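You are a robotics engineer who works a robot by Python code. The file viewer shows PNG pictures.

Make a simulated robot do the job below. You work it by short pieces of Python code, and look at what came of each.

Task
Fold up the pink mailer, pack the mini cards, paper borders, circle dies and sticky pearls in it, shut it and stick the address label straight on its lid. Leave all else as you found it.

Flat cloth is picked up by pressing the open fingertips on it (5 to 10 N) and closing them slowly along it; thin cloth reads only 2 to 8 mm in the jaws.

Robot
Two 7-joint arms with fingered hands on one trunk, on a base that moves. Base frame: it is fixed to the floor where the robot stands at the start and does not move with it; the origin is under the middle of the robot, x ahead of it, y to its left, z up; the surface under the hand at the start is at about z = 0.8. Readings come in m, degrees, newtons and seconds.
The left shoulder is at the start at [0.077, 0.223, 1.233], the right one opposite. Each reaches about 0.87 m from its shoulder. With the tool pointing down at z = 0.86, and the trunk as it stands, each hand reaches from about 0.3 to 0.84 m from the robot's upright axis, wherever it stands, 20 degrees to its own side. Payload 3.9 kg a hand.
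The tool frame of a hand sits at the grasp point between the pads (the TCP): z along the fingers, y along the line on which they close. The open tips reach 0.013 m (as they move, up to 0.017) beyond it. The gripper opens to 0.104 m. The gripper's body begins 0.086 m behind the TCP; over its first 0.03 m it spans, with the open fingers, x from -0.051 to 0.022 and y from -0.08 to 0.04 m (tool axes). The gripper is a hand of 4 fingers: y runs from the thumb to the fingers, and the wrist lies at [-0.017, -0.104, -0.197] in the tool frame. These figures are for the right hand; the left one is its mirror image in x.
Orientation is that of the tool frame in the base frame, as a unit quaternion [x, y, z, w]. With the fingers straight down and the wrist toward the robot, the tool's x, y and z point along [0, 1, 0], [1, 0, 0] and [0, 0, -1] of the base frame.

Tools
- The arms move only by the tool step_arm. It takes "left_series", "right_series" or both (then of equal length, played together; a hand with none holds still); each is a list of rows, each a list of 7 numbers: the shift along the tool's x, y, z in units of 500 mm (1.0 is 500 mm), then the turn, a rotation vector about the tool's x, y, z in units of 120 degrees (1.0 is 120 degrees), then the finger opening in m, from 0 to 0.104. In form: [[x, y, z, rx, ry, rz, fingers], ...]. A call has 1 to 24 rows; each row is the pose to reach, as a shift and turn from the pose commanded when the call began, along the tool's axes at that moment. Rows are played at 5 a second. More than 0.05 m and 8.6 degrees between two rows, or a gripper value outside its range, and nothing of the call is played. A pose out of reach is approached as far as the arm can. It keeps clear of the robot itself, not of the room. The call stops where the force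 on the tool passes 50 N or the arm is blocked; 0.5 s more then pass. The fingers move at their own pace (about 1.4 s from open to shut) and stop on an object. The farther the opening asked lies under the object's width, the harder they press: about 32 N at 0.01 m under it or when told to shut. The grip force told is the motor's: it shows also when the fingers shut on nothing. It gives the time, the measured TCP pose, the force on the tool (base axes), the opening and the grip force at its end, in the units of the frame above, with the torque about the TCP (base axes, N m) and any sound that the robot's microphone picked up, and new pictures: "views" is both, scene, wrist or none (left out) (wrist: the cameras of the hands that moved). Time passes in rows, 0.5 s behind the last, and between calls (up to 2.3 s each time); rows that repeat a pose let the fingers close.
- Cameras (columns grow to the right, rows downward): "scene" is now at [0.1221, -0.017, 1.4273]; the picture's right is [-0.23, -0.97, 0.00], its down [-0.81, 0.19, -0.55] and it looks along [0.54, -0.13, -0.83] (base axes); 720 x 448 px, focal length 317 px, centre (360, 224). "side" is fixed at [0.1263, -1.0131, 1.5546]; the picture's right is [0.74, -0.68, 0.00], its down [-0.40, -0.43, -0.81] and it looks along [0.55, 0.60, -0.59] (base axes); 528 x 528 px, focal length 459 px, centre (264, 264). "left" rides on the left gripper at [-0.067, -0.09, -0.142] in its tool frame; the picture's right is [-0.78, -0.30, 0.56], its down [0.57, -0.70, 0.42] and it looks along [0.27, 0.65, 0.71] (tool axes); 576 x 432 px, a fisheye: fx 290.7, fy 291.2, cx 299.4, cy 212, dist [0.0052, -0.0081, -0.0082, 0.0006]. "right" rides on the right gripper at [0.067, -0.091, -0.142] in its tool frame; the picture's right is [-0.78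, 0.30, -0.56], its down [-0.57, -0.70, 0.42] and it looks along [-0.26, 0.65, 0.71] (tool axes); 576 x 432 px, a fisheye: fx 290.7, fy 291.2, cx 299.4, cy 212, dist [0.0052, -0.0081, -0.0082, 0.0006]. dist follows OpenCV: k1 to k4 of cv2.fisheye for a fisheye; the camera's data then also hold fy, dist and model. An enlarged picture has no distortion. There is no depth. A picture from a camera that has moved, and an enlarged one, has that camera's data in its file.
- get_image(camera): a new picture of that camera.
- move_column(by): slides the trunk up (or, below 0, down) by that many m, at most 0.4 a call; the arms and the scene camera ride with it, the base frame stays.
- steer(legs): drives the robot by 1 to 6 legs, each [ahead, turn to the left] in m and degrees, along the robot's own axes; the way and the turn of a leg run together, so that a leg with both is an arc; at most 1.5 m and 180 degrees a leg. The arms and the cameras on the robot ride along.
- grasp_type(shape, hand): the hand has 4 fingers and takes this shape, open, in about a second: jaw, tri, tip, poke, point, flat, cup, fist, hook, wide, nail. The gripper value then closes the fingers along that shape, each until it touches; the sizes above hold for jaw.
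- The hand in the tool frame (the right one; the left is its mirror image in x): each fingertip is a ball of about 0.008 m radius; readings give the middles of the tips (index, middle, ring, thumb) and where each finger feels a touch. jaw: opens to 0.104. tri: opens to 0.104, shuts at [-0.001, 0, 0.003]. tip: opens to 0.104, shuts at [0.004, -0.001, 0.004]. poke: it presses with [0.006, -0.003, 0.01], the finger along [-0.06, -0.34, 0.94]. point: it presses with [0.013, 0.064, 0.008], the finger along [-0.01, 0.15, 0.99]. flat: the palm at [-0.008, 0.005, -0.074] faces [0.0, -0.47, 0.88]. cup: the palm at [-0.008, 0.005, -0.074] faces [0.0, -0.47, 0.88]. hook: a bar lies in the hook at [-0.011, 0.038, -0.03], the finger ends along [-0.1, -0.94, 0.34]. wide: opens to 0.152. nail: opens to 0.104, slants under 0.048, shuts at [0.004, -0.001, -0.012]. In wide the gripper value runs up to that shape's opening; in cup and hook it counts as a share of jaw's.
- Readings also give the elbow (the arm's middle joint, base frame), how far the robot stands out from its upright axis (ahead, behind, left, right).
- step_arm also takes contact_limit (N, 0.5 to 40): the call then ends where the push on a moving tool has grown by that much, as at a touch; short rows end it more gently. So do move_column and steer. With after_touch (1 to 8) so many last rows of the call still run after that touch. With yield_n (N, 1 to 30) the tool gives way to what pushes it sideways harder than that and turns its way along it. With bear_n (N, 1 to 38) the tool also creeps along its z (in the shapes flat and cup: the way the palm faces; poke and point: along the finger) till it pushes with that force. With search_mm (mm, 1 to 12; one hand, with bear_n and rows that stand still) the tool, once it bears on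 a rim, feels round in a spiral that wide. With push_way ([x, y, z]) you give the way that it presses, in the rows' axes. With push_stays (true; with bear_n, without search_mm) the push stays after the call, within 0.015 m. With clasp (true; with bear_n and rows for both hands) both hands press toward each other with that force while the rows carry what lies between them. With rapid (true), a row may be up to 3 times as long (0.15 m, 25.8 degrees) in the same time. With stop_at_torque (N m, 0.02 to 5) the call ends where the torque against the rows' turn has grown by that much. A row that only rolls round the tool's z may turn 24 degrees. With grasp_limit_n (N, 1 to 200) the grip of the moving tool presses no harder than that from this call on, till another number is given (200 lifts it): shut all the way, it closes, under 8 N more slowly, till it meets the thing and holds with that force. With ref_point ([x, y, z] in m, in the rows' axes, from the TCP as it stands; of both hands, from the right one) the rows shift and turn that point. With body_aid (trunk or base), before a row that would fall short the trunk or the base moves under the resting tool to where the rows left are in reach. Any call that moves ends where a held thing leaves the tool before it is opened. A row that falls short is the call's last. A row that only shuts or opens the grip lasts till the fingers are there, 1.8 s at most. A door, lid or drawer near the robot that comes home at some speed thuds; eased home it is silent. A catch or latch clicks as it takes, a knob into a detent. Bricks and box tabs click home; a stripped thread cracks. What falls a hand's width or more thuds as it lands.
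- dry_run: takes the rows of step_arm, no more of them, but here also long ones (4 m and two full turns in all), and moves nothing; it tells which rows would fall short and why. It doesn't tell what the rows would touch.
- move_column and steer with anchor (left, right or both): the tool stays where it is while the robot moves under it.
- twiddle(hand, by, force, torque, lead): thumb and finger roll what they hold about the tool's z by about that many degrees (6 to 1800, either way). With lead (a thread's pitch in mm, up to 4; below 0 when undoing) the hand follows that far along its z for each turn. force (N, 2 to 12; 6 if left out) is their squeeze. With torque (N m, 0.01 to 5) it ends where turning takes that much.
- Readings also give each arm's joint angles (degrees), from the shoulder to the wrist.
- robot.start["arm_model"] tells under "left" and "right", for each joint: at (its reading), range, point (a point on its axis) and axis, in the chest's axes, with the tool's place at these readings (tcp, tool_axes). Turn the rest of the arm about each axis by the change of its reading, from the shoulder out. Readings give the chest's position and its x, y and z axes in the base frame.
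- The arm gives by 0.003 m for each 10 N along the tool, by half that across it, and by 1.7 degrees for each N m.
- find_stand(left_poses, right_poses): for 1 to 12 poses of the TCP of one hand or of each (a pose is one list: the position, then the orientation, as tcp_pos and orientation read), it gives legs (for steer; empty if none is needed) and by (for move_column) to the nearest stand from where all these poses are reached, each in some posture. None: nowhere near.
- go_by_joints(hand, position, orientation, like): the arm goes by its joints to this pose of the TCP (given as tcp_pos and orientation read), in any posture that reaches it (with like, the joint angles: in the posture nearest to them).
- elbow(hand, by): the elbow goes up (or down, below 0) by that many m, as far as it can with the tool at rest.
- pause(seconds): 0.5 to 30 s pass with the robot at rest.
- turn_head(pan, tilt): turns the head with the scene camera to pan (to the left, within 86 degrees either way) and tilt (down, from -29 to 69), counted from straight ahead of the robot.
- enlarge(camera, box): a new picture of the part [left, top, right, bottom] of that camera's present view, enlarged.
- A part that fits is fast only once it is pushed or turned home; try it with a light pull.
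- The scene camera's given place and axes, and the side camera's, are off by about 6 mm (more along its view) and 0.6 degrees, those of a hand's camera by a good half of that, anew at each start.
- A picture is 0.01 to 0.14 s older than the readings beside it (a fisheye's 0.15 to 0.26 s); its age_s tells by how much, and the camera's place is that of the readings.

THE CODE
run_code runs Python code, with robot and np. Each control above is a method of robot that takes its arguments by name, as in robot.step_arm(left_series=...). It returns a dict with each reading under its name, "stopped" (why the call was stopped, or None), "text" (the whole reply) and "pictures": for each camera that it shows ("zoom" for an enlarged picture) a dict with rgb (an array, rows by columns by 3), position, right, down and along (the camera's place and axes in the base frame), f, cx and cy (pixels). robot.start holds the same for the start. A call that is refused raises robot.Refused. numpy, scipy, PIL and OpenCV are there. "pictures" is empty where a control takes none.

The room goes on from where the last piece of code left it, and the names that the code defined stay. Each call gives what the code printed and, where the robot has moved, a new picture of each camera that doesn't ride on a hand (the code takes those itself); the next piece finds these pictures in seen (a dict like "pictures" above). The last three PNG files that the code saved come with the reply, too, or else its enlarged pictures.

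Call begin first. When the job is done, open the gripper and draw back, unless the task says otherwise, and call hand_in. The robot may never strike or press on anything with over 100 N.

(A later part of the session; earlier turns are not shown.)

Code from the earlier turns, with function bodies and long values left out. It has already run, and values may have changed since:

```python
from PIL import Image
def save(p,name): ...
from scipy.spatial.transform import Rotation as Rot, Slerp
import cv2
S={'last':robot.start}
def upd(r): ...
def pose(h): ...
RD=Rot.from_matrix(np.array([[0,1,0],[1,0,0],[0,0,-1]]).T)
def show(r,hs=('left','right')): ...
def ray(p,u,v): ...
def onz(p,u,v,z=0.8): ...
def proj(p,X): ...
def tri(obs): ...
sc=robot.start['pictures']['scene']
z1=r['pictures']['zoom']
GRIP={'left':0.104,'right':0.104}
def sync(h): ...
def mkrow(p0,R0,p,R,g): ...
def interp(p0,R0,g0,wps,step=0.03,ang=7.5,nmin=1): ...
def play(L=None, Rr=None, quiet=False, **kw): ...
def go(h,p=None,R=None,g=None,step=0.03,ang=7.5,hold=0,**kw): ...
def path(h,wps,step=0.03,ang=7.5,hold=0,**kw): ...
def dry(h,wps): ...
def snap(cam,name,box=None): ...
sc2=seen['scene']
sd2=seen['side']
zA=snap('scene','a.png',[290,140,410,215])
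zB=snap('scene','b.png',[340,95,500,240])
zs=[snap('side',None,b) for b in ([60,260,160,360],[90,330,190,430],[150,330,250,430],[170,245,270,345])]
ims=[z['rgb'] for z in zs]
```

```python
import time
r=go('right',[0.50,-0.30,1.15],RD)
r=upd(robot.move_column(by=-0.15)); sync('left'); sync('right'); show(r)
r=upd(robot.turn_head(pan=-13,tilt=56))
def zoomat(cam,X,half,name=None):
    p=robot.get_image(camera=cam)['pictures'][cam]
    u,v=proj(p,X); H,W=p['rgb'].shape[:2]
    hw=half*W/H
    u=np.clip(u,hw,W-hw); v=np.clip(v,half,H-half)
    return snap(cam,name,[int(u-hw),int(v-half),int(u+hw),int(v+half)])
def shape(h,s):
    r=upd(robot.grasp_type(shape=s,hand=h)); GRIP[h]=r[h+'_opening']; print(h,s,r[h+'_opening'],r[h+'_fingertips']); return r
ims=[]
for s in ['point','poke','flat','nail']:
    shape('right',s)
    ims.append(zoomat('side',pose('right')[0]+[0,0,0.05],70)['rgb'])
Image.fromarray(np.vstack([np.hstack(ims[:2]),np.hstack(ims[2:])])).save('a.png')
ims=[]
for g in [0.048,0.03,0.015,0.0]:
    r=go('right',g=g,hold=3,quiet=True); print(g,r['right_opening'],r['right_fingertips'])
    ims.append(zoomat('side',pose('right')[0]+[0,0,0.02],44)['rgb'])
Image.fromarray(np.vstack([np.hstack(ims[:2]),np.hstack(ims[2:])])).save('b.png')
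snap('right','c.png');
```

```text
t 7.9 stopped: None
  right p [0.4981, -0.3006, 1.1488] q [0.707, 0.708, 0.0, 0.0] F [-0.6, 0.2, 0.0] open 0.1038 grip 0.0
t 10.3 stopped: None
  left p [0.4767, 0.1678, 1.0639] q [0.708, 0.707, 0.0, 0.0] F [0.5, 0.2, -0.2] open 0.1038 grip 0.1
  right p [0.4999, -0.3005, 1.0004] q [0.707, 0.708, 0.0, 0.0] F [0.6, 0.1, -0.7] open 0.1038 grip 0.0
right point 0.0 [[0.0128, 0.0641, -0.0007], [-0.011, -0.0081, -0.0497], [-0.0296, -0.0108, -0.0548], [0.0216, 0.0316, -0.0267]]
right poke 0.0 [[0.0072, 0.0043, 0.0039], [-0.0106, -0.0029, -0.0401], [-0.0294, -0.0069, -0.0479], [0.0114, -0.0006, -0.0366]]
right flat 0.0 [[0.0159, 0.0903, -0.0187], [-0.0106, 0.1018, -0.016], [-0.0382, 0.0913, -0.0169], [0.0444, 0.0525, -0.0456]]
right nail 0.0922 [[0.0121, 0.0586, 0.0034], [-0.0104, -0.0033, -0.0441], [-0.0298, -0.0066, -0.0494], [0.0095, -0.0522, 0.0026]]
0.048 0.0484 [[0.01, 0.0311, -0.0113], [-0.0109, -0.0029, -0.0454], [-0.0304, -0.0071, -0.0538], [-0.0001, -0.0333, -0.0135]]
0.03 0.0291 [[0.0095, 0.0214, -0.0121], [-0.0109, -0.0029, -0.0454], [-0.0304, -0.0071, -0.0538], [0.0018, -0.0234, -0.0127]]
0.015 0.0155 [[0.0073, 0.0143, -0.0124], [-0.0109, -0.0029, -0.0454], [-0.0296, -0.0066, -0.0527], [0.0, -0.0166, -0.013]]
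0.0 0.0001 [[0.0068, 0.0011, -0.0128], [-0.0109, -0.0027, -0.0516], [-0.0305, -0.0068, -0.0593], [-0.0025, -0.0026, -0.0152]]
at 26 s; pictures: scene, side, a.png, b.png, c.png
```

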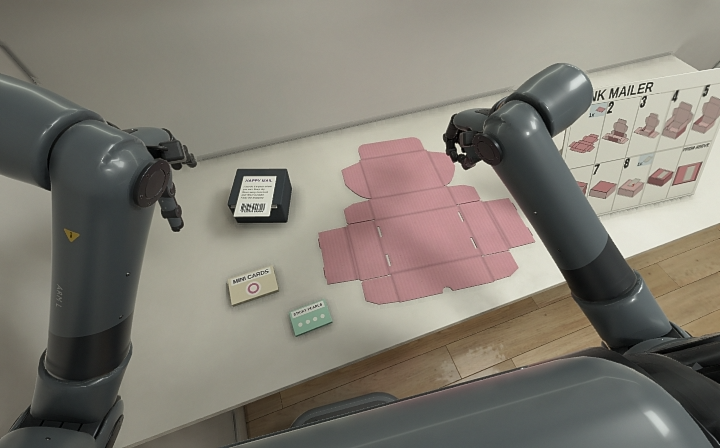

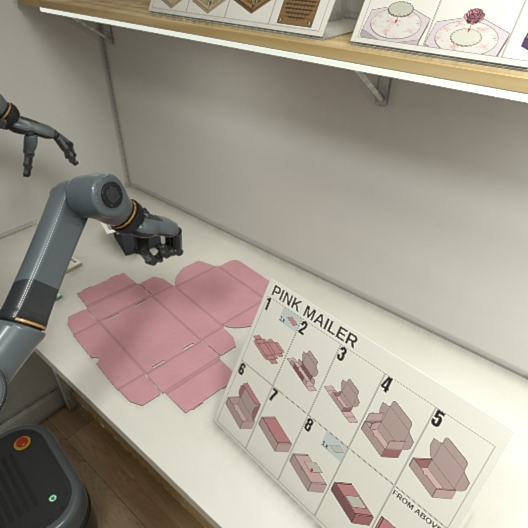

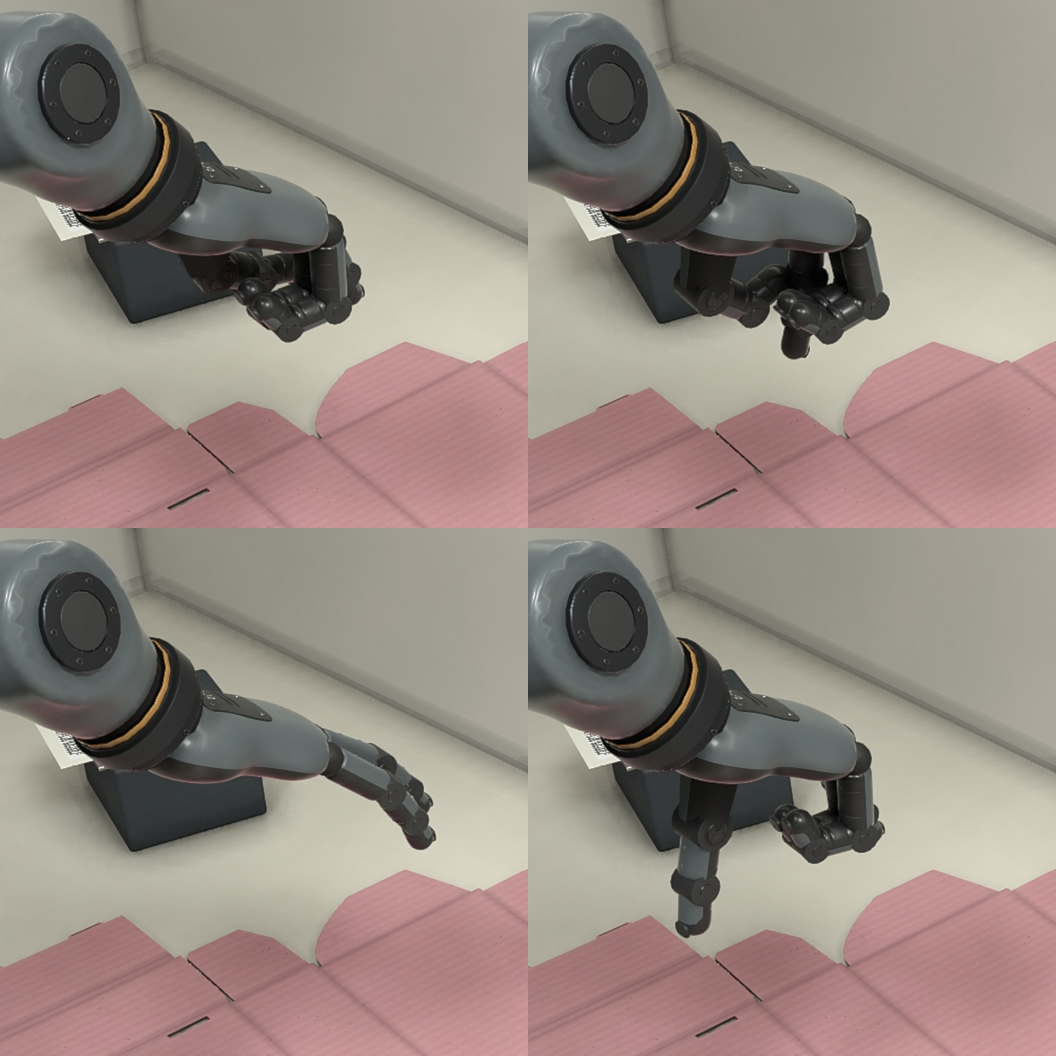

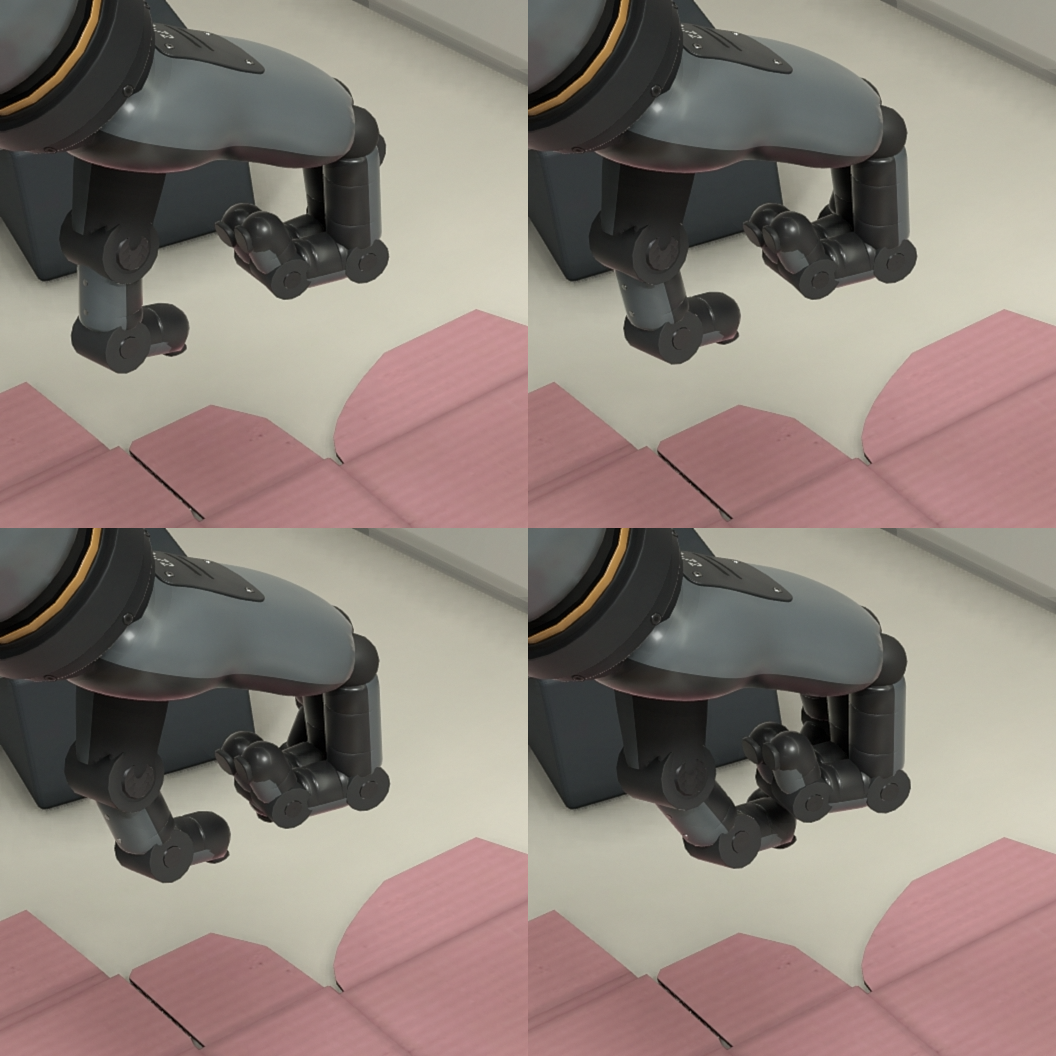

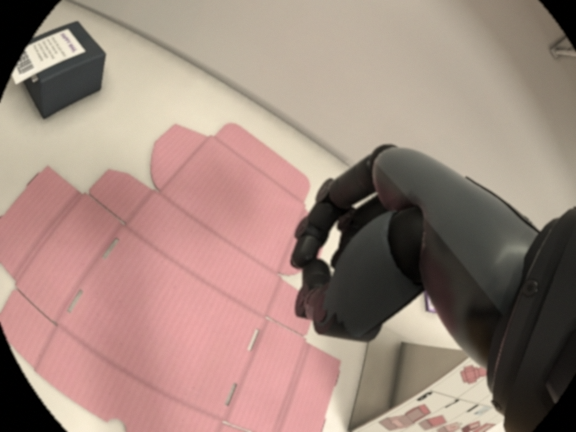

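```python
def Rxyz(x=None,y=None,z=None):
    n=lambda v:np.array(v,float)/np.linalg.norm(v)
    if x is None: z=n(z); y=np.array(y,float); y=n(y-z*(y@z)); x=np.cross(y,z)
    elif y is None: z=n(z); x=np.array(x,float); x=n(x-z*(x@z)); y=np.cross(z,x)
    else: x=n(x); y=np.array(y,float); y=n(y-x*(y@x)); z=np.cross(x,y)
    return Rot.from_matrix(np.array([x,y,z]).T)
P=np.array([0.47,-0.10,1.08])
cam=np.array(seen['scene']['position'])
Rv=Rxyz(x=cam-P,y=[1,0.0,0.3])
print(Rv.as_matrix().T)
print(dry('right',[(P,Rv)]))
```

```text
[[-0.6948  0.1664  0.6996]
 [ 0.7171  0.0873  0.6915]
 [ 0.054   0.9822 -0.18  ]]
every row is in reach
right fingertips at the last pose, as now bent (base frame): [[0.464, -0.112, 1.086], [0.471, -0.153, 1.078], [0.483, -0.163, 1.064], [0.469, -0.116, 1.078]]
at 28 s; pictures: scene, side
```

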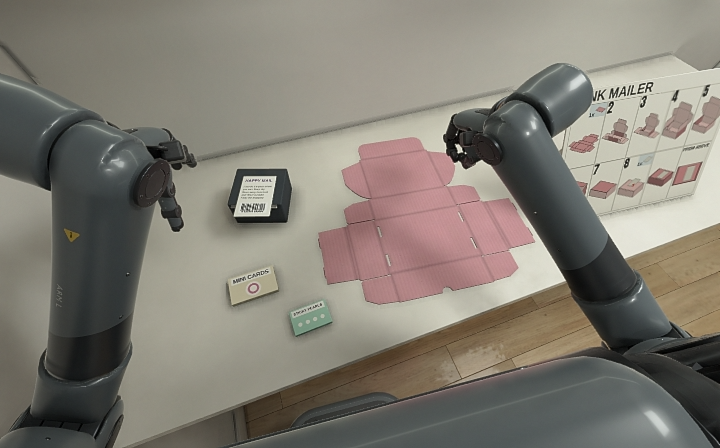

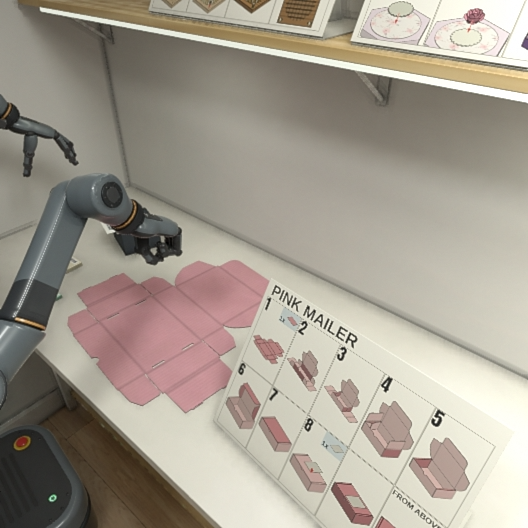

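```python
r=go('right',P,Rv,g=0.045)
from PIL import ImageDraw
def profile(h,xoff=0.008,yr=(-0.11,0.13),zr=(-0.15,0.04),res=0.0004,half=62,ctr=(0,0.01,-0.05)):
    p,R=pose(h)
    z=zoomat('scene',p+R.apply(ctr),half)
    ys=np.arange(yr[0],yr[1],res); zs_=np.arange(zr[0],zr[1],res)
    Y,Z=np.meshgrid(ys,zs_)
    X=p+R.apply(np.stack([np.full(Y.size,xoff),Y.ravel(),Z.ravel()],1))-z['position']
    c=np.stack([X@z['right'],X@z['down'],X@z['along']],1)
    u=(z['cx']+z['f']*c[:,0]/c[:,2]).reshape(Y.shape).astype('float32'); v=(z['cy']+z['f']*c[:,1]/c[:,2]).reshape(Y.shape).astype('float32')
    im=cv2.remap(z['rgb'],u,v,cv2.INTER_LINEAR); im=(255*(im/255.)**0.65).astype('uint8')
    im=Image.fromarray(im); d=ImageDraw.Draw(im)
    for y in np.arange(np.ceil(yr[0]/0.02)*0.02,yr[1],0.02):
        a=(y-yr[0])/res; d.line([(a,0),(a,im.size[1])],fill=(0,120,255) if abs(y)>1e-6 else (255,0,0),width=1); d.text((a+2,2),'%d'%round(y*1000),fill=(0,0,0))
    for y in np.arange(np.ceil(zr[0]/0.02)*0.02,zr[1],0.02):
        a=(y-zr[0])/res; d.line([(0,a),(im.size[0],a)],fill=(0,120,255) if abs(y)>1e-6 else (255,0,0),width=1); d.text((2,a+2),'%d'%round(y*1000),fill=(0,0,0))
    for t in S['last'][h+'_fingertips']:
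        a=(t[1]-yr[0])/res;b=(t[2]-zr[0])/res; d.ellipse([a-3,b-3,a+3,b+3],fill=(0,255,0))
    return np.array(im)
ims=[profile('right')]
im2=profile('right',yr=(-0.07,0.07),zr=(-0.05,0.02),res=0.00015,half=37,ctr=(0,0,-0.02)); Image.fromarray(im2).save('b.png')
for s in ['point','poke','flat']:
    shape('right',s); ims.append(profile('right'))
Image.fromarray(np.vstack([np.hstack(ims[:2]),np.hstack(ims[2:])])).save('a.png')
ims=[]
shape('right','wide'); ims.append(profile('right'))
shape('right','jaw'); ims.append(profile('right'))
r=go('right',g=0.04,hold=3,quiet=True); print(r['right_fingertips']); ims.append(profile('right'))
r=go('right',g=0.0,hold=3,quiet=True); print(r['right_fingertips']); ims.append(profile('right'))
Image.fromarray(np.vstack([np.hstack(ims[:2]),np.hstack(ims[2:])])).save('c.png')
```

```text
t 32.6 stopped: None
  right p [0.4688, -0.0995, 1.0795] q [0.314, 0.701, 0.599, -0.227] F [-0.1, 0.5, -0.1] open 0.0444 grip 0.0
right point 0.0 [[0.0129, 0.064, -0.001], [-0.0112, -0.0085, -0.0528], [-0.0301, -0.0107, -0.056], [0.0198, 0.0317, -0.0258]]
right poke 0.0 [[0.007, 0.0067, 0.0049], [-0.0119, -0.0024, -0.0434], [-0.0302, -0.0072, -0.0505], [0.0136, 0.0011, -0.0365]]
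right flat 0.0 [[0.0163, 0.0917, -0.019], [-0.0107, 0.1047, -0.017], [-0.038, 0.0867, -0.0138], [0.0454, 0.0535, -0.045]]
right wide 0.1363 [[0.0152, 0.0832, -0.0154], [-0.0114, 0.0868, -0.0123], [-0.0371, 0.084, -0.0169], [0.0105, -0.0691, -0.0044]]
right jaw 0.1038 [[0.012, 0.059, 0.0026], [-0.0112, 0.0607, 0.003], [-0.0354, 0.062, -0.001], [0.0001, -0.0602, 0.0009]]
[[0.0086, 0.0267, 0.0038], [-0.0106, 0.029, 0.0048], [-0.0316, 0.0282, -0.0001], [-0.0006, -0.028, 0.0024]]
[[0.0076, 0.004, 0.0041], [-0.0116, 0.0033, 0.0034], [-0.0297, 0.0045, -0.0001], [-0.0009, -0.001, -0.0011]]
at 44 s; pictures: scene, side, b.png, a.png, c.png
```

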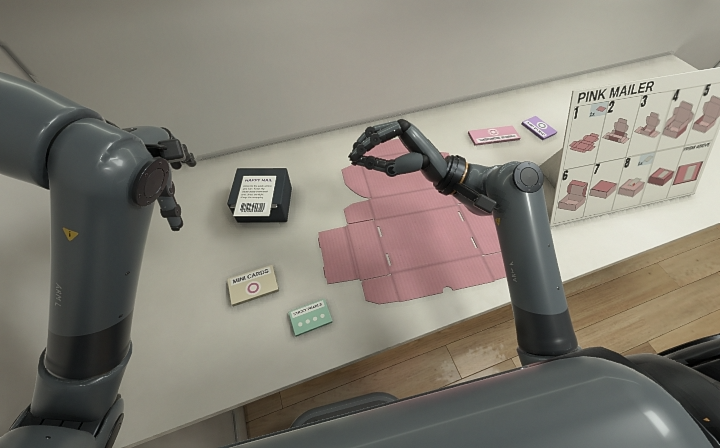

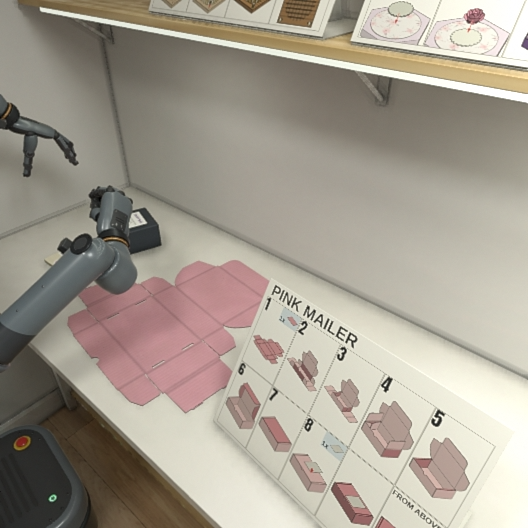

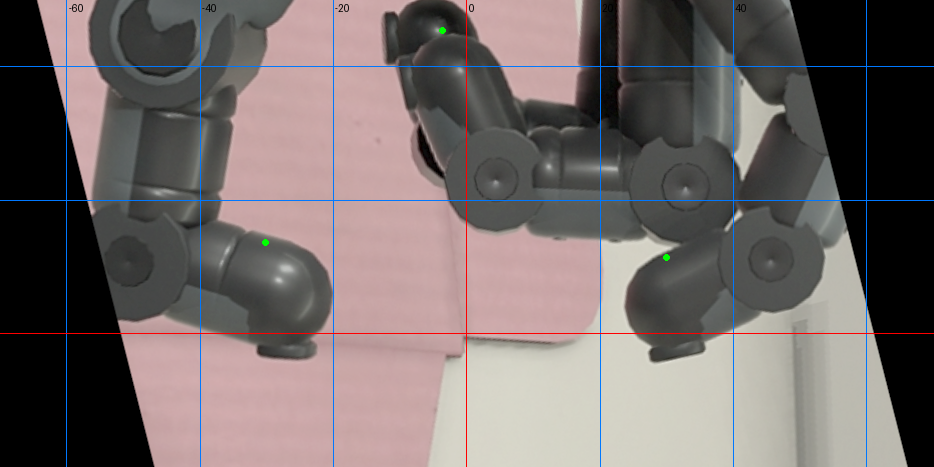

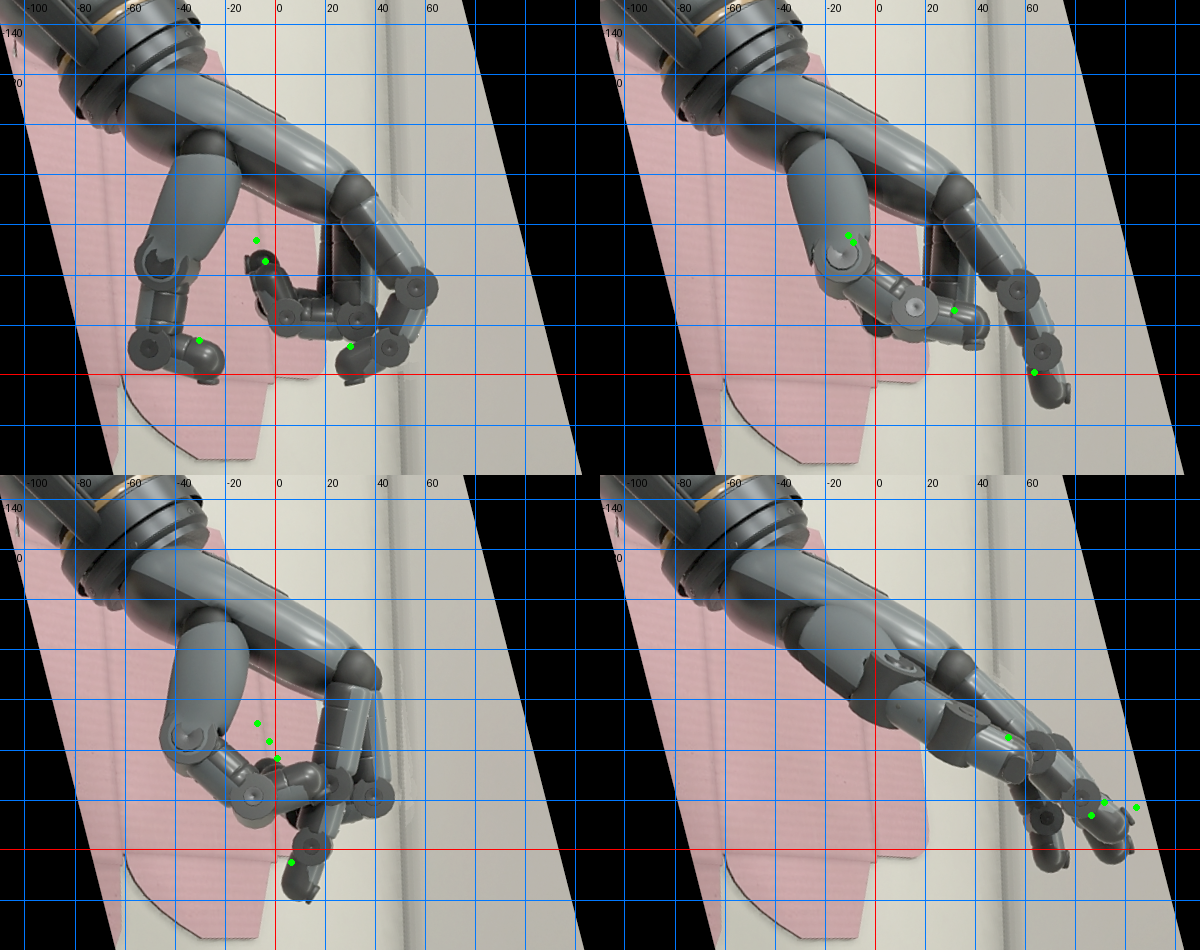

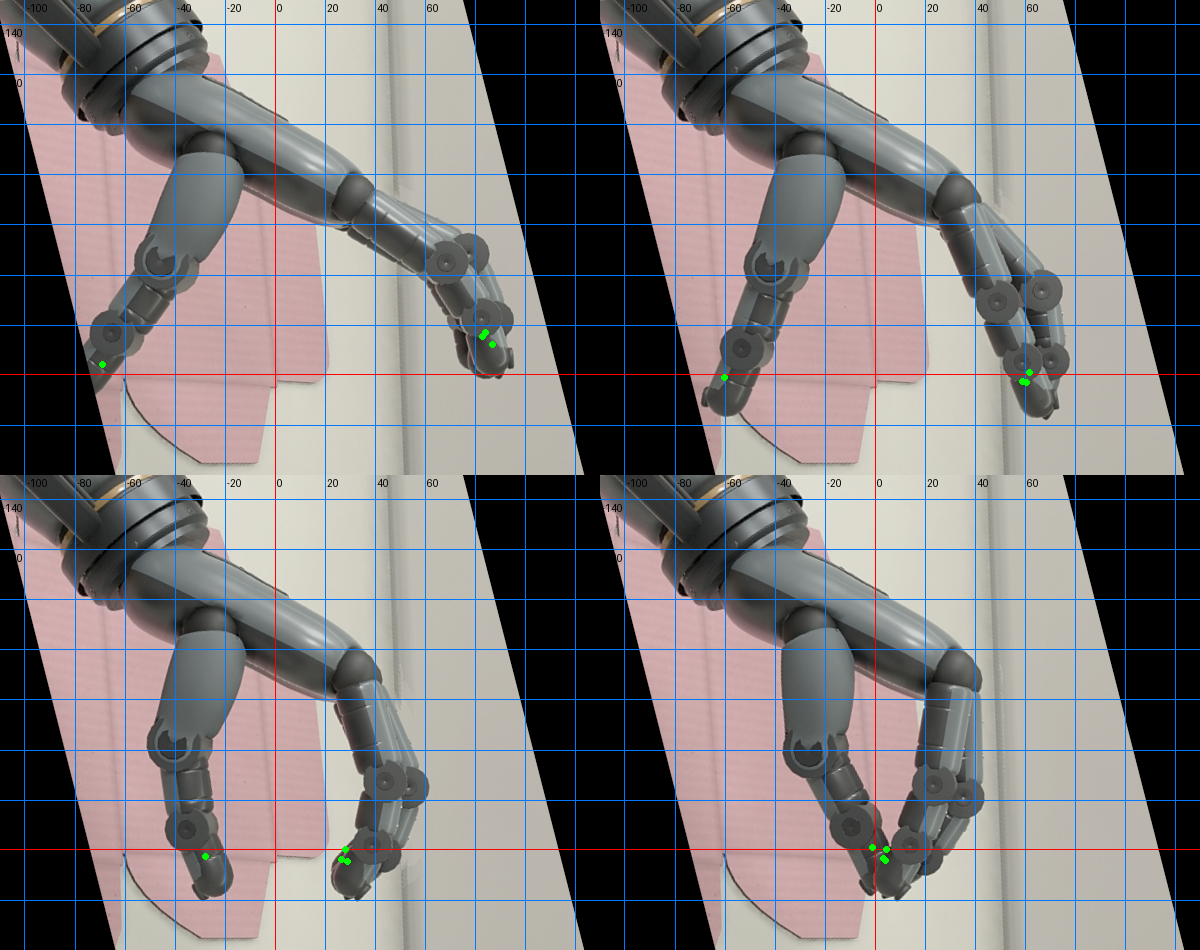

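```python
r=go('right',[0.48,-0.2,1.1],RD,g=0.06)
r=upd(robot.turn_head(pan=85,tilt=45)); save(r['pictures']['scene'],'a.png')
r=upd(robot.turn_head(pan=-85,tilt=45)); save(r['pictures']['scene'],'b.png')
r=upd(robot.turn_head(pan=0,tilt=69)); save(r['pictures']['scene'],'c.png')
r=upd(robot.turn_head(pan=0,tilt=20))
```

```text
t 48.0 stopped: None
  right p [0.479, -0.1999, 1.0985] q [0.708, 0.707, -0.001, 0.0] F [0.2, 1.1, -0.2] open 0.0608 grip 0.1
at 57 s; pictures: scene, side, a.png, b.png, c.png
```

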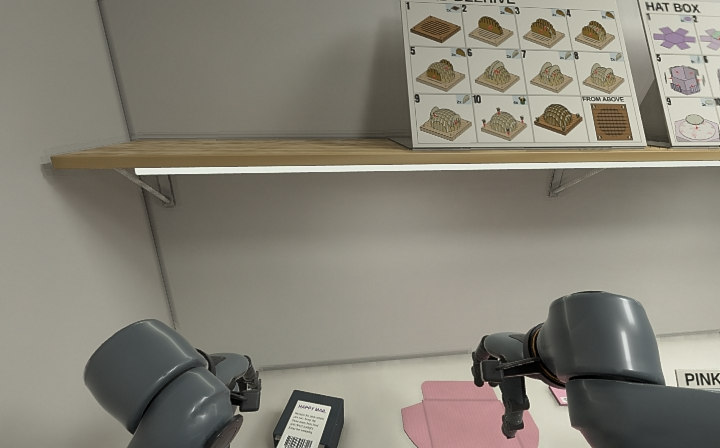

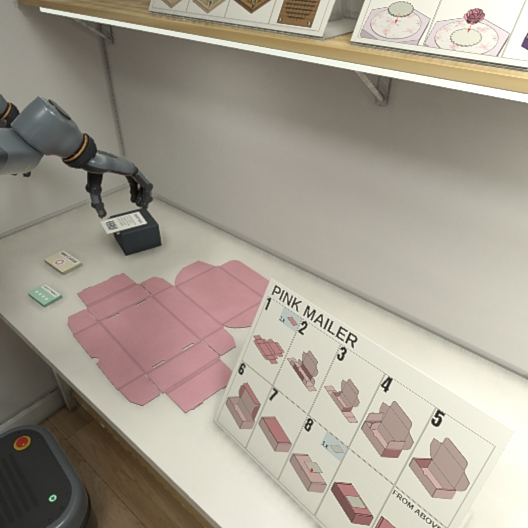

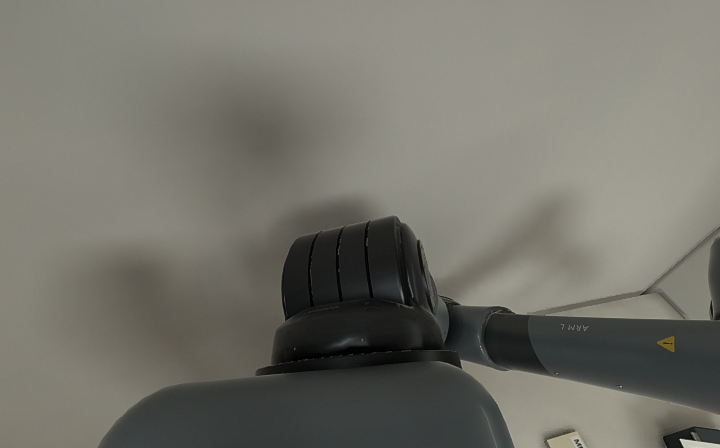

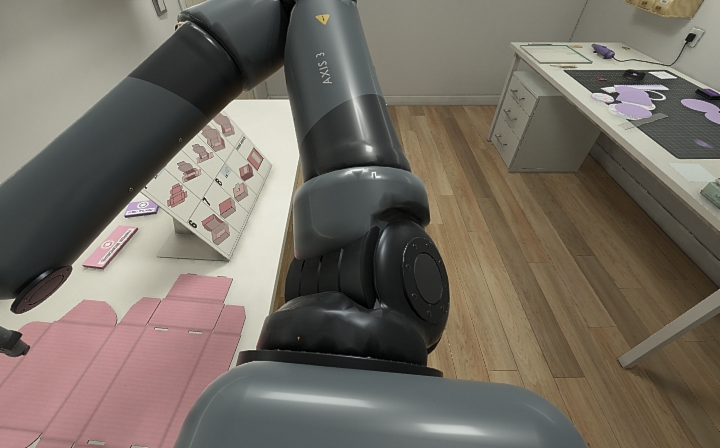

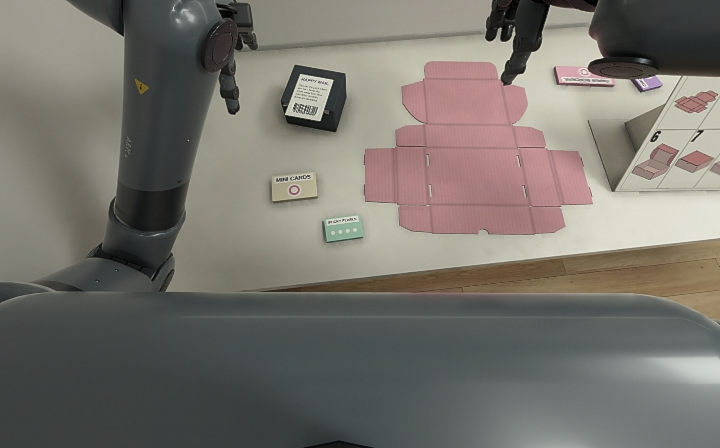

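```python
sc3=seen['scene']; sd3=seen['side']
print('shelf bracket R',tri([(sc3,553,195),(sd3,381,103)]))
print('shelf bracket L',tri([(sc3,169,204),(sd3,109,41)]))
print('light L end',tri([(sc3,135,171),(sd3,42,10)]))
print('corner',onz(sd3,130,186,0.8), onz(sd3,42,222,0.8))
r=upd(robot.turn_head(pan=-85,tilt=45)); p=r['pictures']['scene']
print('leg',onz(p,625,365,0),'desk corner',onz(p,511,43,0.75),'desk edge',onz(p,720,225,0.75),'drawer',onz(p,508,172,0))
r=upd(robot.turn_head(pan=0,tilt=69)); sc4=r['pictures']['scene']
zF=snap('scene','a.png',[330,50,630,240])
zG=snap('scene','b.png',[240,55,420,250])
print(onz(sd3,60,430,0.3),onz(sd3,88,500,0.3))
```

```text
shelf bracket R (array([ 0.9252, -0.4885,  1.2778]), [0.0011102866569238094, 0.0011102866569236937])
shelf bracket L (array([0.8054, 0.411 , 1.2883]), [0.002529337022357061, 0.0025293370223572094])
light L end (array([0.5997, 0.3205, 1.3968]), [0.0035839683886740355, 0.0035839683886740438])
corner [0.7972 0.4379 0.8   ] [0.4616 0.3995 0.8   ]
leg [-1.0708 -0.7415  0.    ] desk corner [-0.805  -2.7126  0.75  ] desk edge [-0.9885 -0.8695  0.75  ] drawer [-0.9022 -2.1882  0.    ]
[0.2359 0.041  0.3   ] [ 0.2027 -0.2225  0.3   ]
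at 61 s; pictures: scene, side, a.png, b.png
```

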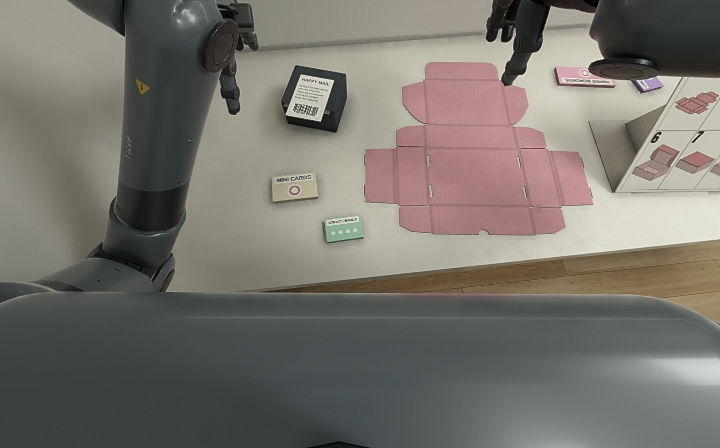

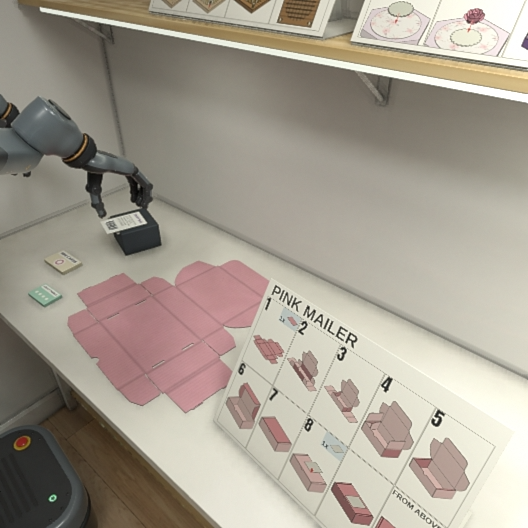

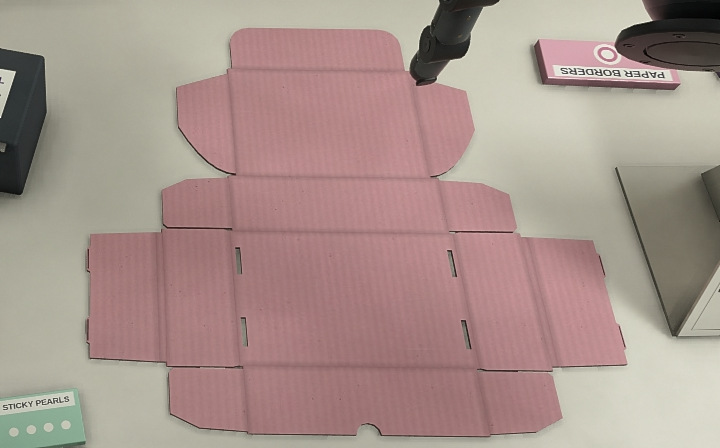

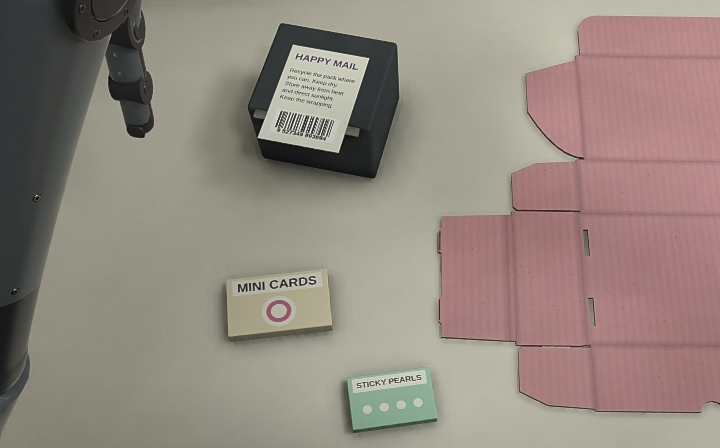

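```python
z=snap('side','a.png',[0,330,198,528])
for n,(u,v) in dict(leg=(72,408)).items(): print(n,onz(sd3,u,v,0.0))
print(onz(sc,243,440,0.0),onz(sc,243,440,0.3))
print(robot.find_stand(left_poses=[[0.47,-0.36,0.82]+list(RD.as_quat())],right_poses=[[0.47,-0.15,0.82]+list(RD.as_quat())])['text'])
r=upd(robot.turn_head(pan=60,tilt=60))
```

```text
leg [0.3392 0.3589 0.    ]
[0.2064 0.4105 0.    ] [0.1887 0.3207 0.3   ]
legs: [[0.0, -63.4], [0.1677, 0.0], [0.0, 63.4]]
by: 0.0
at 62 s; pictures: scene, side, a.png
```

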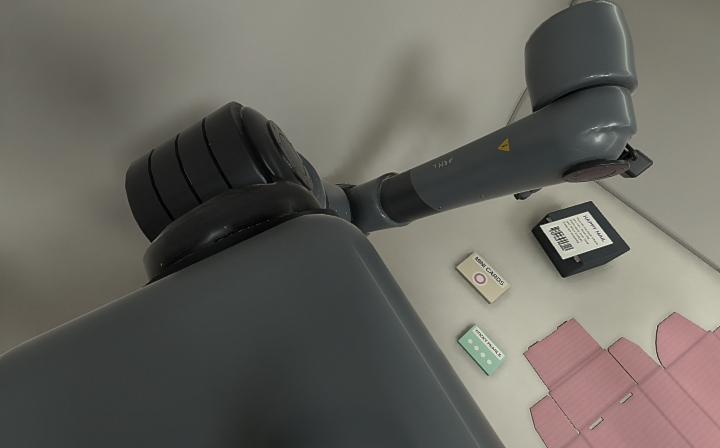

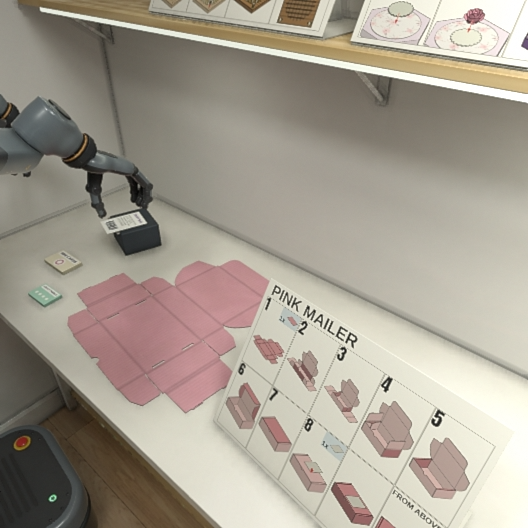

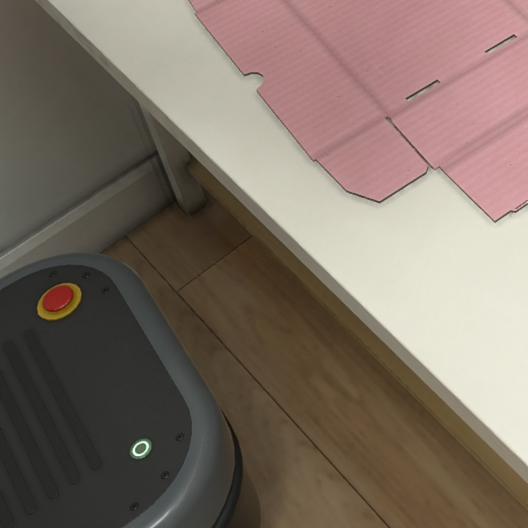

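```python
r=upd(robot.move_column(by=0.12)); show(r)
r=upd(robot.turn_head(pan=0,tilt=62))
r=upd(robot.steer(legs=[[0,-90],[0.25,0],[0,90]])); print(r['text']); sync('left'); sync('right')
```

```text
t 64.3 stopped: None
  left p [0.476, 0.1689, 1.1843] q [0.708, 0.707, 0.0, 0.0] F [0.4, 0.8, -0.4] open 0.1038 grip 0.1
  right p [0.4792, -0.201, 1.2183] q [0.707, 0.707, 0.001, 0.0] F [0.2, 0.1, 0.3] open 0.0608 grip 0.0
clock: 75.6
left_tcp_pos: [0.4734, -0.0691, 1.1843]
left_orientation: [0.696, 0.718, 0.0, 0.001]
left_contact_force: [-0.3, 0.4, -0.5]
left_wrist_torque: [0.0, 0.01, 0.02]
left_opening: 0.1038
left_grip_force: 0.0
left_shape: jaw
left_fingertips: [[-0.0114, 0.0601, 0.0026], [0.0108, 0.0593, 0.0039], [0.0348, 0.0599, -0.0003], [-0.0001, -0.0597, 0.0005]]
left_joint angles: [19.4, 20.0, -18.1, 138.6, 10.8, -115.1, 33.4]
left_elbow: [0.1918, 0.0586, 1.1017]
right_tcp_pos: [0.4868, -0.4381, 1.2176]
right_orientation: [0.696, 0.718, 0.002, 0.0]
right_contact_force: [-0.3, -0.2, 0.8]
right_wrist_torque: [-0.01, 0.04, 0.0]
right_opening: 0.0608
right_grip_force: 0.0
right_shape: jaw
right_fingertips: [[0.0107, 0.0383, 0.0036], [-0.0102, 0.0379, 0.0039], [-0.0323, 0.0384, 0.0007], [-0.0002, -0.0388, 0.003]]
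right_joint angles: [-41.6, 122.2, 46.2, 141.0, 69.4, -54.3, 78.3]
right_elbow: [0.1525, -0.7119, 1.4938]
trunk travel left (down, up): [-0.805, 0.135]
robot x, y, heading: [-0.0026, -0.251, 1.8]
stands out: [0.554, 0.235, 0.375, 0.544]
chest position: [0.0013, -0.2517, 1.3527]
chest axes: [[0.9996, 0.0293, -0.0001], [-0.0293, 0.9996, 0.0004], [0.0001, -0.0004, 1.0]]
head pan, tilt: [0.0, 62.1]
at 76 s; pictures: scene, side
```

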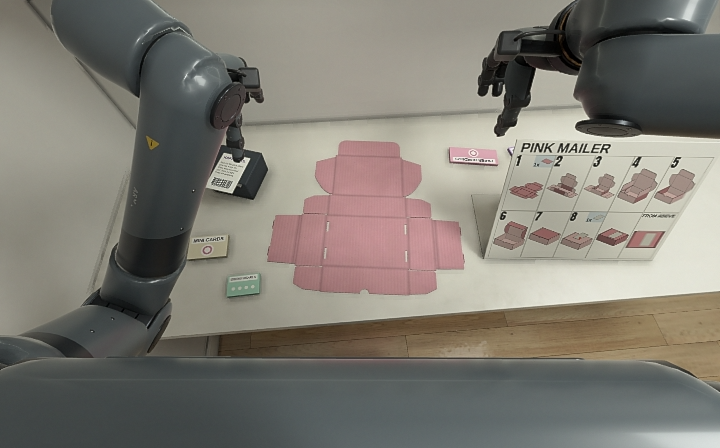

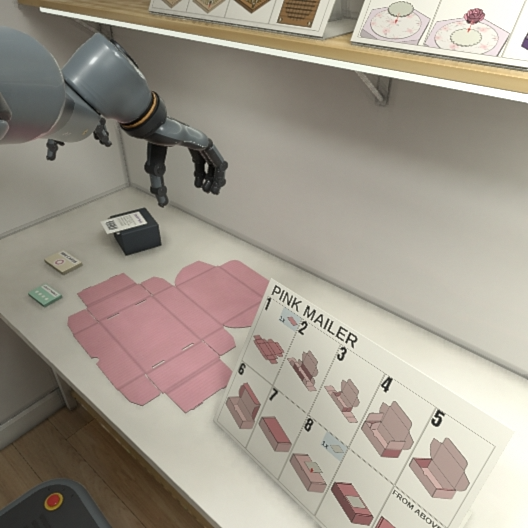

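```python
def yaw(a,R=None): return Rot.from_euler('z',a,degrees=True)*(RD if R is None else R)
def zoombox(cam,pts,margin=8,name=None):
    p=robot.get_image(camera=cam)['pictures'][cam]
    uv=np.array([proj(p,X) for X in pts]); H,W=p['rgb'].shape[:2]
    lo=np.maximum(uv.min(0)-margin,0); hi=np.minimum(uv.max(0)+margin,[W,H])
    return snap(cam,name,[int(lo[0]),int(lo[1]),int(hi[0]),int(hi[1])])
BL=[[0.32,-0.08,0.8],[0.32,-0.43,0.8],[0.39,0.0,0.8],[0.54,0.0,0.8],[0.39,-0.51,0.8],[0.54,-0.51,0.8],[0.81,-0.16,0.8],[0.81,-0.35,0.8]]
V=[('scene',zF),('scene',z1)]
V.append(('side',zoombox('side',BL)))
for pan,tilt in [(0,62),(40,60),(-40,60),(0,45)]:
    upd(robot.turn_head(pan=pan,tilt=tilt)); V.append(('scene',zoombox('scene',BL)))
upd(robot.turn_head(pan=0,tilt=62))
shape('left','poke'); shape('right','poke')
for p,a in [([0.50,-0.10,1.12],0),([0.55,-0.15,1.08],-45),([0.48,-0.15,1.05],20)]:
    print(dry('left',[(p,yaw(a))]))
for p,a in [([0.50,-0.40,1.12],0),([0.55,-0.35,1.08],45),([0.48,-0.35,1.05],-20)]:
    print(dry('right',[(p,yaw(a))]))
```

```text
left poke 0.0 [[-0.0062, -0.0023, 0.0023], [0.0111, -0.0029, -0.0416], [0.0297, -0.0065, -0.0479], [-0.0171, 0.0026, -0.0345]]
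right poke 0.0 [[0.0056, -0.005, 0.0016], [-0.0112, -0.0037, -0.0396], [-0.0304, -0.007, -0.0468], [0.0165, 0.0036, -0.0339]]
every row is in reach
left fingertips at the last pose, as now bent (base frame): [[0.49, -0.106, 1.121], [0.497, -0.089, 1.166], [0.493, -0.07, 1.174], [0.498, -0.118, 1.155]]
every row is in reach
left fingertips at the last pose, as now bent (base frame): [[0.538, -0.147, 1.081], [0.555, -0.14, 1.126], [0.566, -0.124, 1.134], [0.535, -0.162, 1.115]]
every row is in reach
left fingertips at the last pose, as now bent (base frame): [[0.472, -0.159, 1.051], [0.473, -0.141, 1.096], [0.463, -0.124, 1.104], [0.484, -0.168, 1.085]]
every row is in reach
right fingertips at the last pose, as now bent (base frame): [[0.494, -0.394, 1.12], [0.496, -0.411, 1.161], [0.492, -0.43, 1.168], [0.502, -0.383, 1.155]]
right hand would fall short: row 1 (row 1: joint 1, 2 at its end (1 is at the shoulder); short by 0.021 m and 5.0 degrees; another posture of the arm reaches the last pose; with body_aid the robot looks for a place from which the rows are in reach)
right fingertips at the last pose, as now bent (base frame): [[0.541, -0.349, 1.08], [0.555, -0.36, 1.121], [0.565, -0.376, 1.128], [0.539, -0.336, 1.115]]
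right hand would fall short: row 1 (row 1: joint 1, 2 at its end (1 is at the shoulder); short by 0.059 m and 6.0 degrees; another posture of the arm reaches the last pose; with body_aid the robot looks for a place from which the rows are in reach)
right fingertips at the last pose, as now bent (base frame): [[0.477, -0.342, 1.05], [0.473, -0.359, 1.091], [0.462, -0.376, 1.098], [0.488, -0.335, 1.085]]
at 86 s; pictures: scene, side, 117_zoom.png, 120_zoom.png, 123_zoom.png
```

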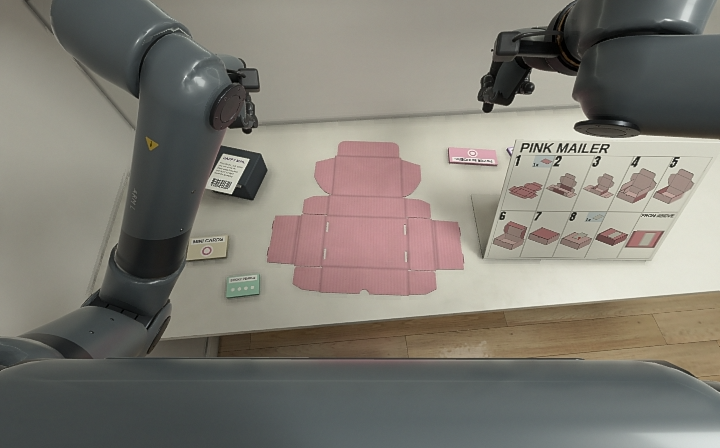

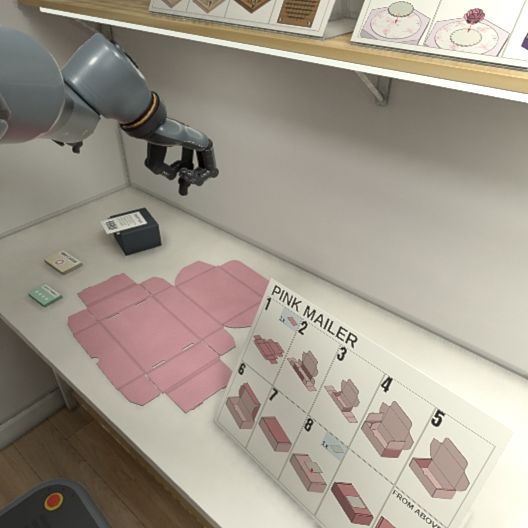

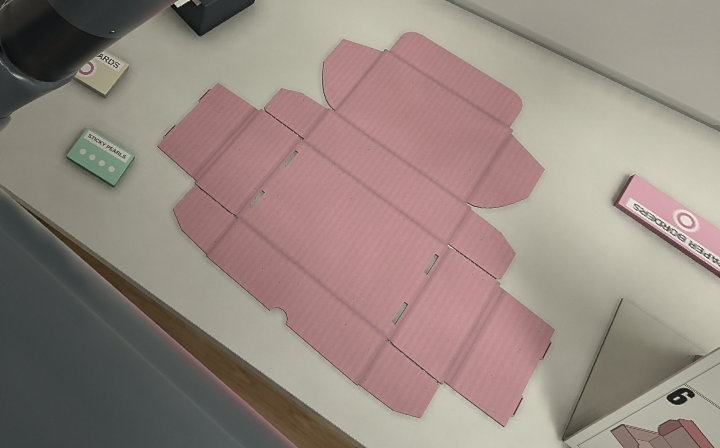

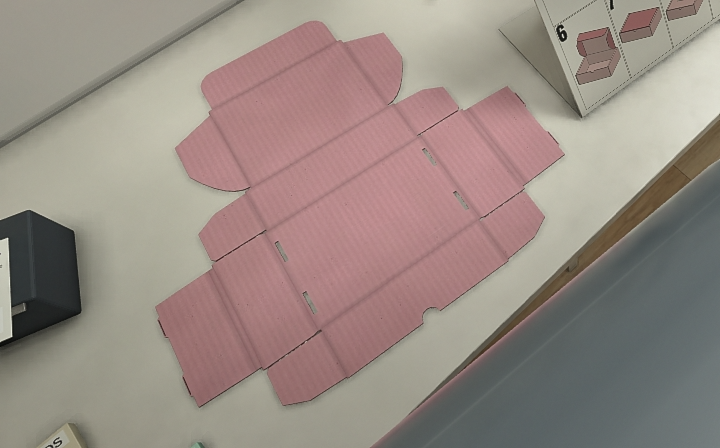

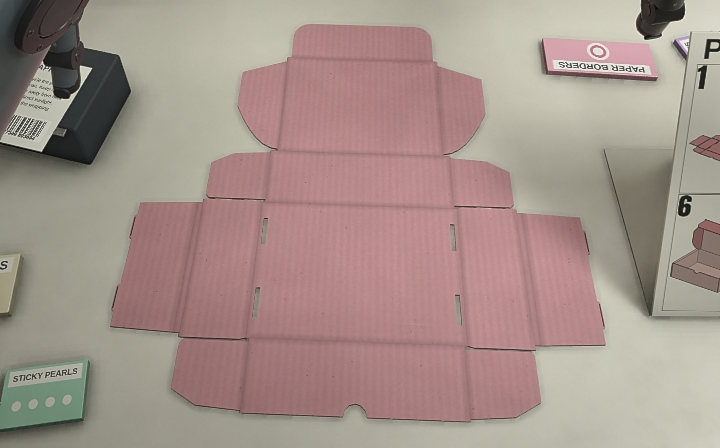

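```python
from scipy.optimize import least_squares
AM=robot.start['arm_model']
def chest():
    L=S['last']; return np.array(L['chest position']),np.array(L['chest axes']).T
def rod(a,t):
    K=np.array([[0,-a[2],a[1]],[a[2],0,-a[0]],[-a[1],a[0],0]]); return np.eye(3)+np.sin(t)*K+(1-np.cos(t))*K@K
AMn={h:dict(at=np.array(AM[h]['at']),pt=np.array(AM[h]['point']),ax=np.array(AM[h]['axis'])/np.linalg.norm(AM[h]['axis'],axis=1)[:,None],rng=np.array(AM[h]['range']),tcp=np.array(AM[h]['tcp']),Rt=np.array(AM[h]['tool_axes']).T) for h in AM}
def fk(h,q,ch=None):
    m=AMn[h]; c,C=ch or chest(); R=np.eye(3); t=np.zeros(3); pts=[]
    for i in range(7):
        pts.append(R@m['pt'][i]+t)
        Ri=rod(m['ax'][i],np.radians(q[i]-m['at'][i])); t=R@(m['pt'][i]-Ri@m['pt'][i])+t; R=R@Ri
    return C@(R@m['tcp']+t)+c, C@R@m['Rt'], np.array(pts)@C.T+c
def ik(h,p,R,q0=None,ch=None,w=0.02,qpref=None):
    m=AMn[h]; ch=ch or chest(); Rm=R.as_matrix(); lo,hi=m['rng'].T; mid=(lo+hi)/2; half=(hi-lo)/2
    q0=np.array(S['last'][h+'_joint angles'] if q0 is None else q0,float)
    def f(q):
        pp,RR,_=fk(h,q,ch)
        reg=w*((q-mid)/half)**3 if qpref is None else w*(q-qpref)/60
        return np.r_[(pp-p)*30,Rot.from_matrix(Rm.T@RR).as_rotvec()*5,reg]
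    s=least_squares(f,np.clip(q0,lo+0.5,hi-0.5),bounds=(lo,hi),x_scale=30,max_nfev=60)
    pp,RR,pts=fk(h,s.x,ch)
    return s.x,np.linalg.norm(pp-p),np.degrees(Rot.from_matrix(Rm.T@RR).magnitude()),pts
QN=[20,25,-15,110,10,-90,30]
def ikp(h,p,R,**k):
    q,e,a,pts=ik(h,np.array(p,float),R,**k); m=AMn[h]
    print(h,'q',np.round(q),'err %.3f %.1f'%(e,a),'margin %.0f'%np.min(np.minimum(q-m['rng'][:,0],m['rng'][:,1]-q)),'elbow',pts[3].round(3),'wrist',pts[5].round(3)); return q
for h in ('left','right'):
    print(fk(h,S['last'][h+'_joint angles'])[0],pose(h)[0])
q=ikp('right',[0.52,-0.42,1.08],RD,q0=QN)
ikp('right',[0.47,-0.3,0.82],RD,q0=QN);ikp('right',[0.47,-0.3,0.82],yaw(90),q0=QN);ikp('right',[0.47,-0.3,0.82],yaw(-60),q0=QN);ikp('right',[0.75,-0.3,0.82],yaw(0),q0=QN);
ikp('right',[0.33,-0.3,0.82],yaw(0),q0=QN);
```

```text
[ 0.4723 -0.07    1.1845] [ 0.4735 -0.0691  1.1842]
[ 0.4856 -0.4384  1.2191] [ 0.4854 -0.4382  1.2184]
right q [ 10.  32. -24. 129.  12. -92.  41.] err 0.000 0.0 margin 15 elbow [ 0.162 -0.609  1.11 ] wrist [ 0.416 -0.437  1.277]
right q [  4.  22. -53.  93. -18. -60.  67.] err 0.000 0.0 margin 45 elbow [ 0.122 -0.555  1.077] wrist [ 0.366 -0.317  1.017]
right q [ 20.  31. -46.  90.  66. -58. -55.] err 0.000 0.0 margin 54 elbow [ 0.205 -0.59   1.117] wrist [ 0.487 -0.404  1.017]
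right q [ 11.  -0. -48.  73. -27. -94. 113.] err 0.000 0.0 margin 21 elbow [ 0.149 -0.445  1.072] wrist [ 0.403 -0.218  1.017]
right q [  66.    0. -147.   20.   85.  -15.   84.] err 0.018 3.5 margin 0 elbow [ 0.332 -0.405  1.206] wrist [ 0.62  -0.325  1.02 ]
right q [-12.  30. -62. 108. -34. -63.  77.] err 0.000 0.0 margin 36 elbow [ 0.032 -0.592  1.092] wrist [ 0.226 -0.317  1.017]
at 86 s; pictures: none, as the robot has not moved
```

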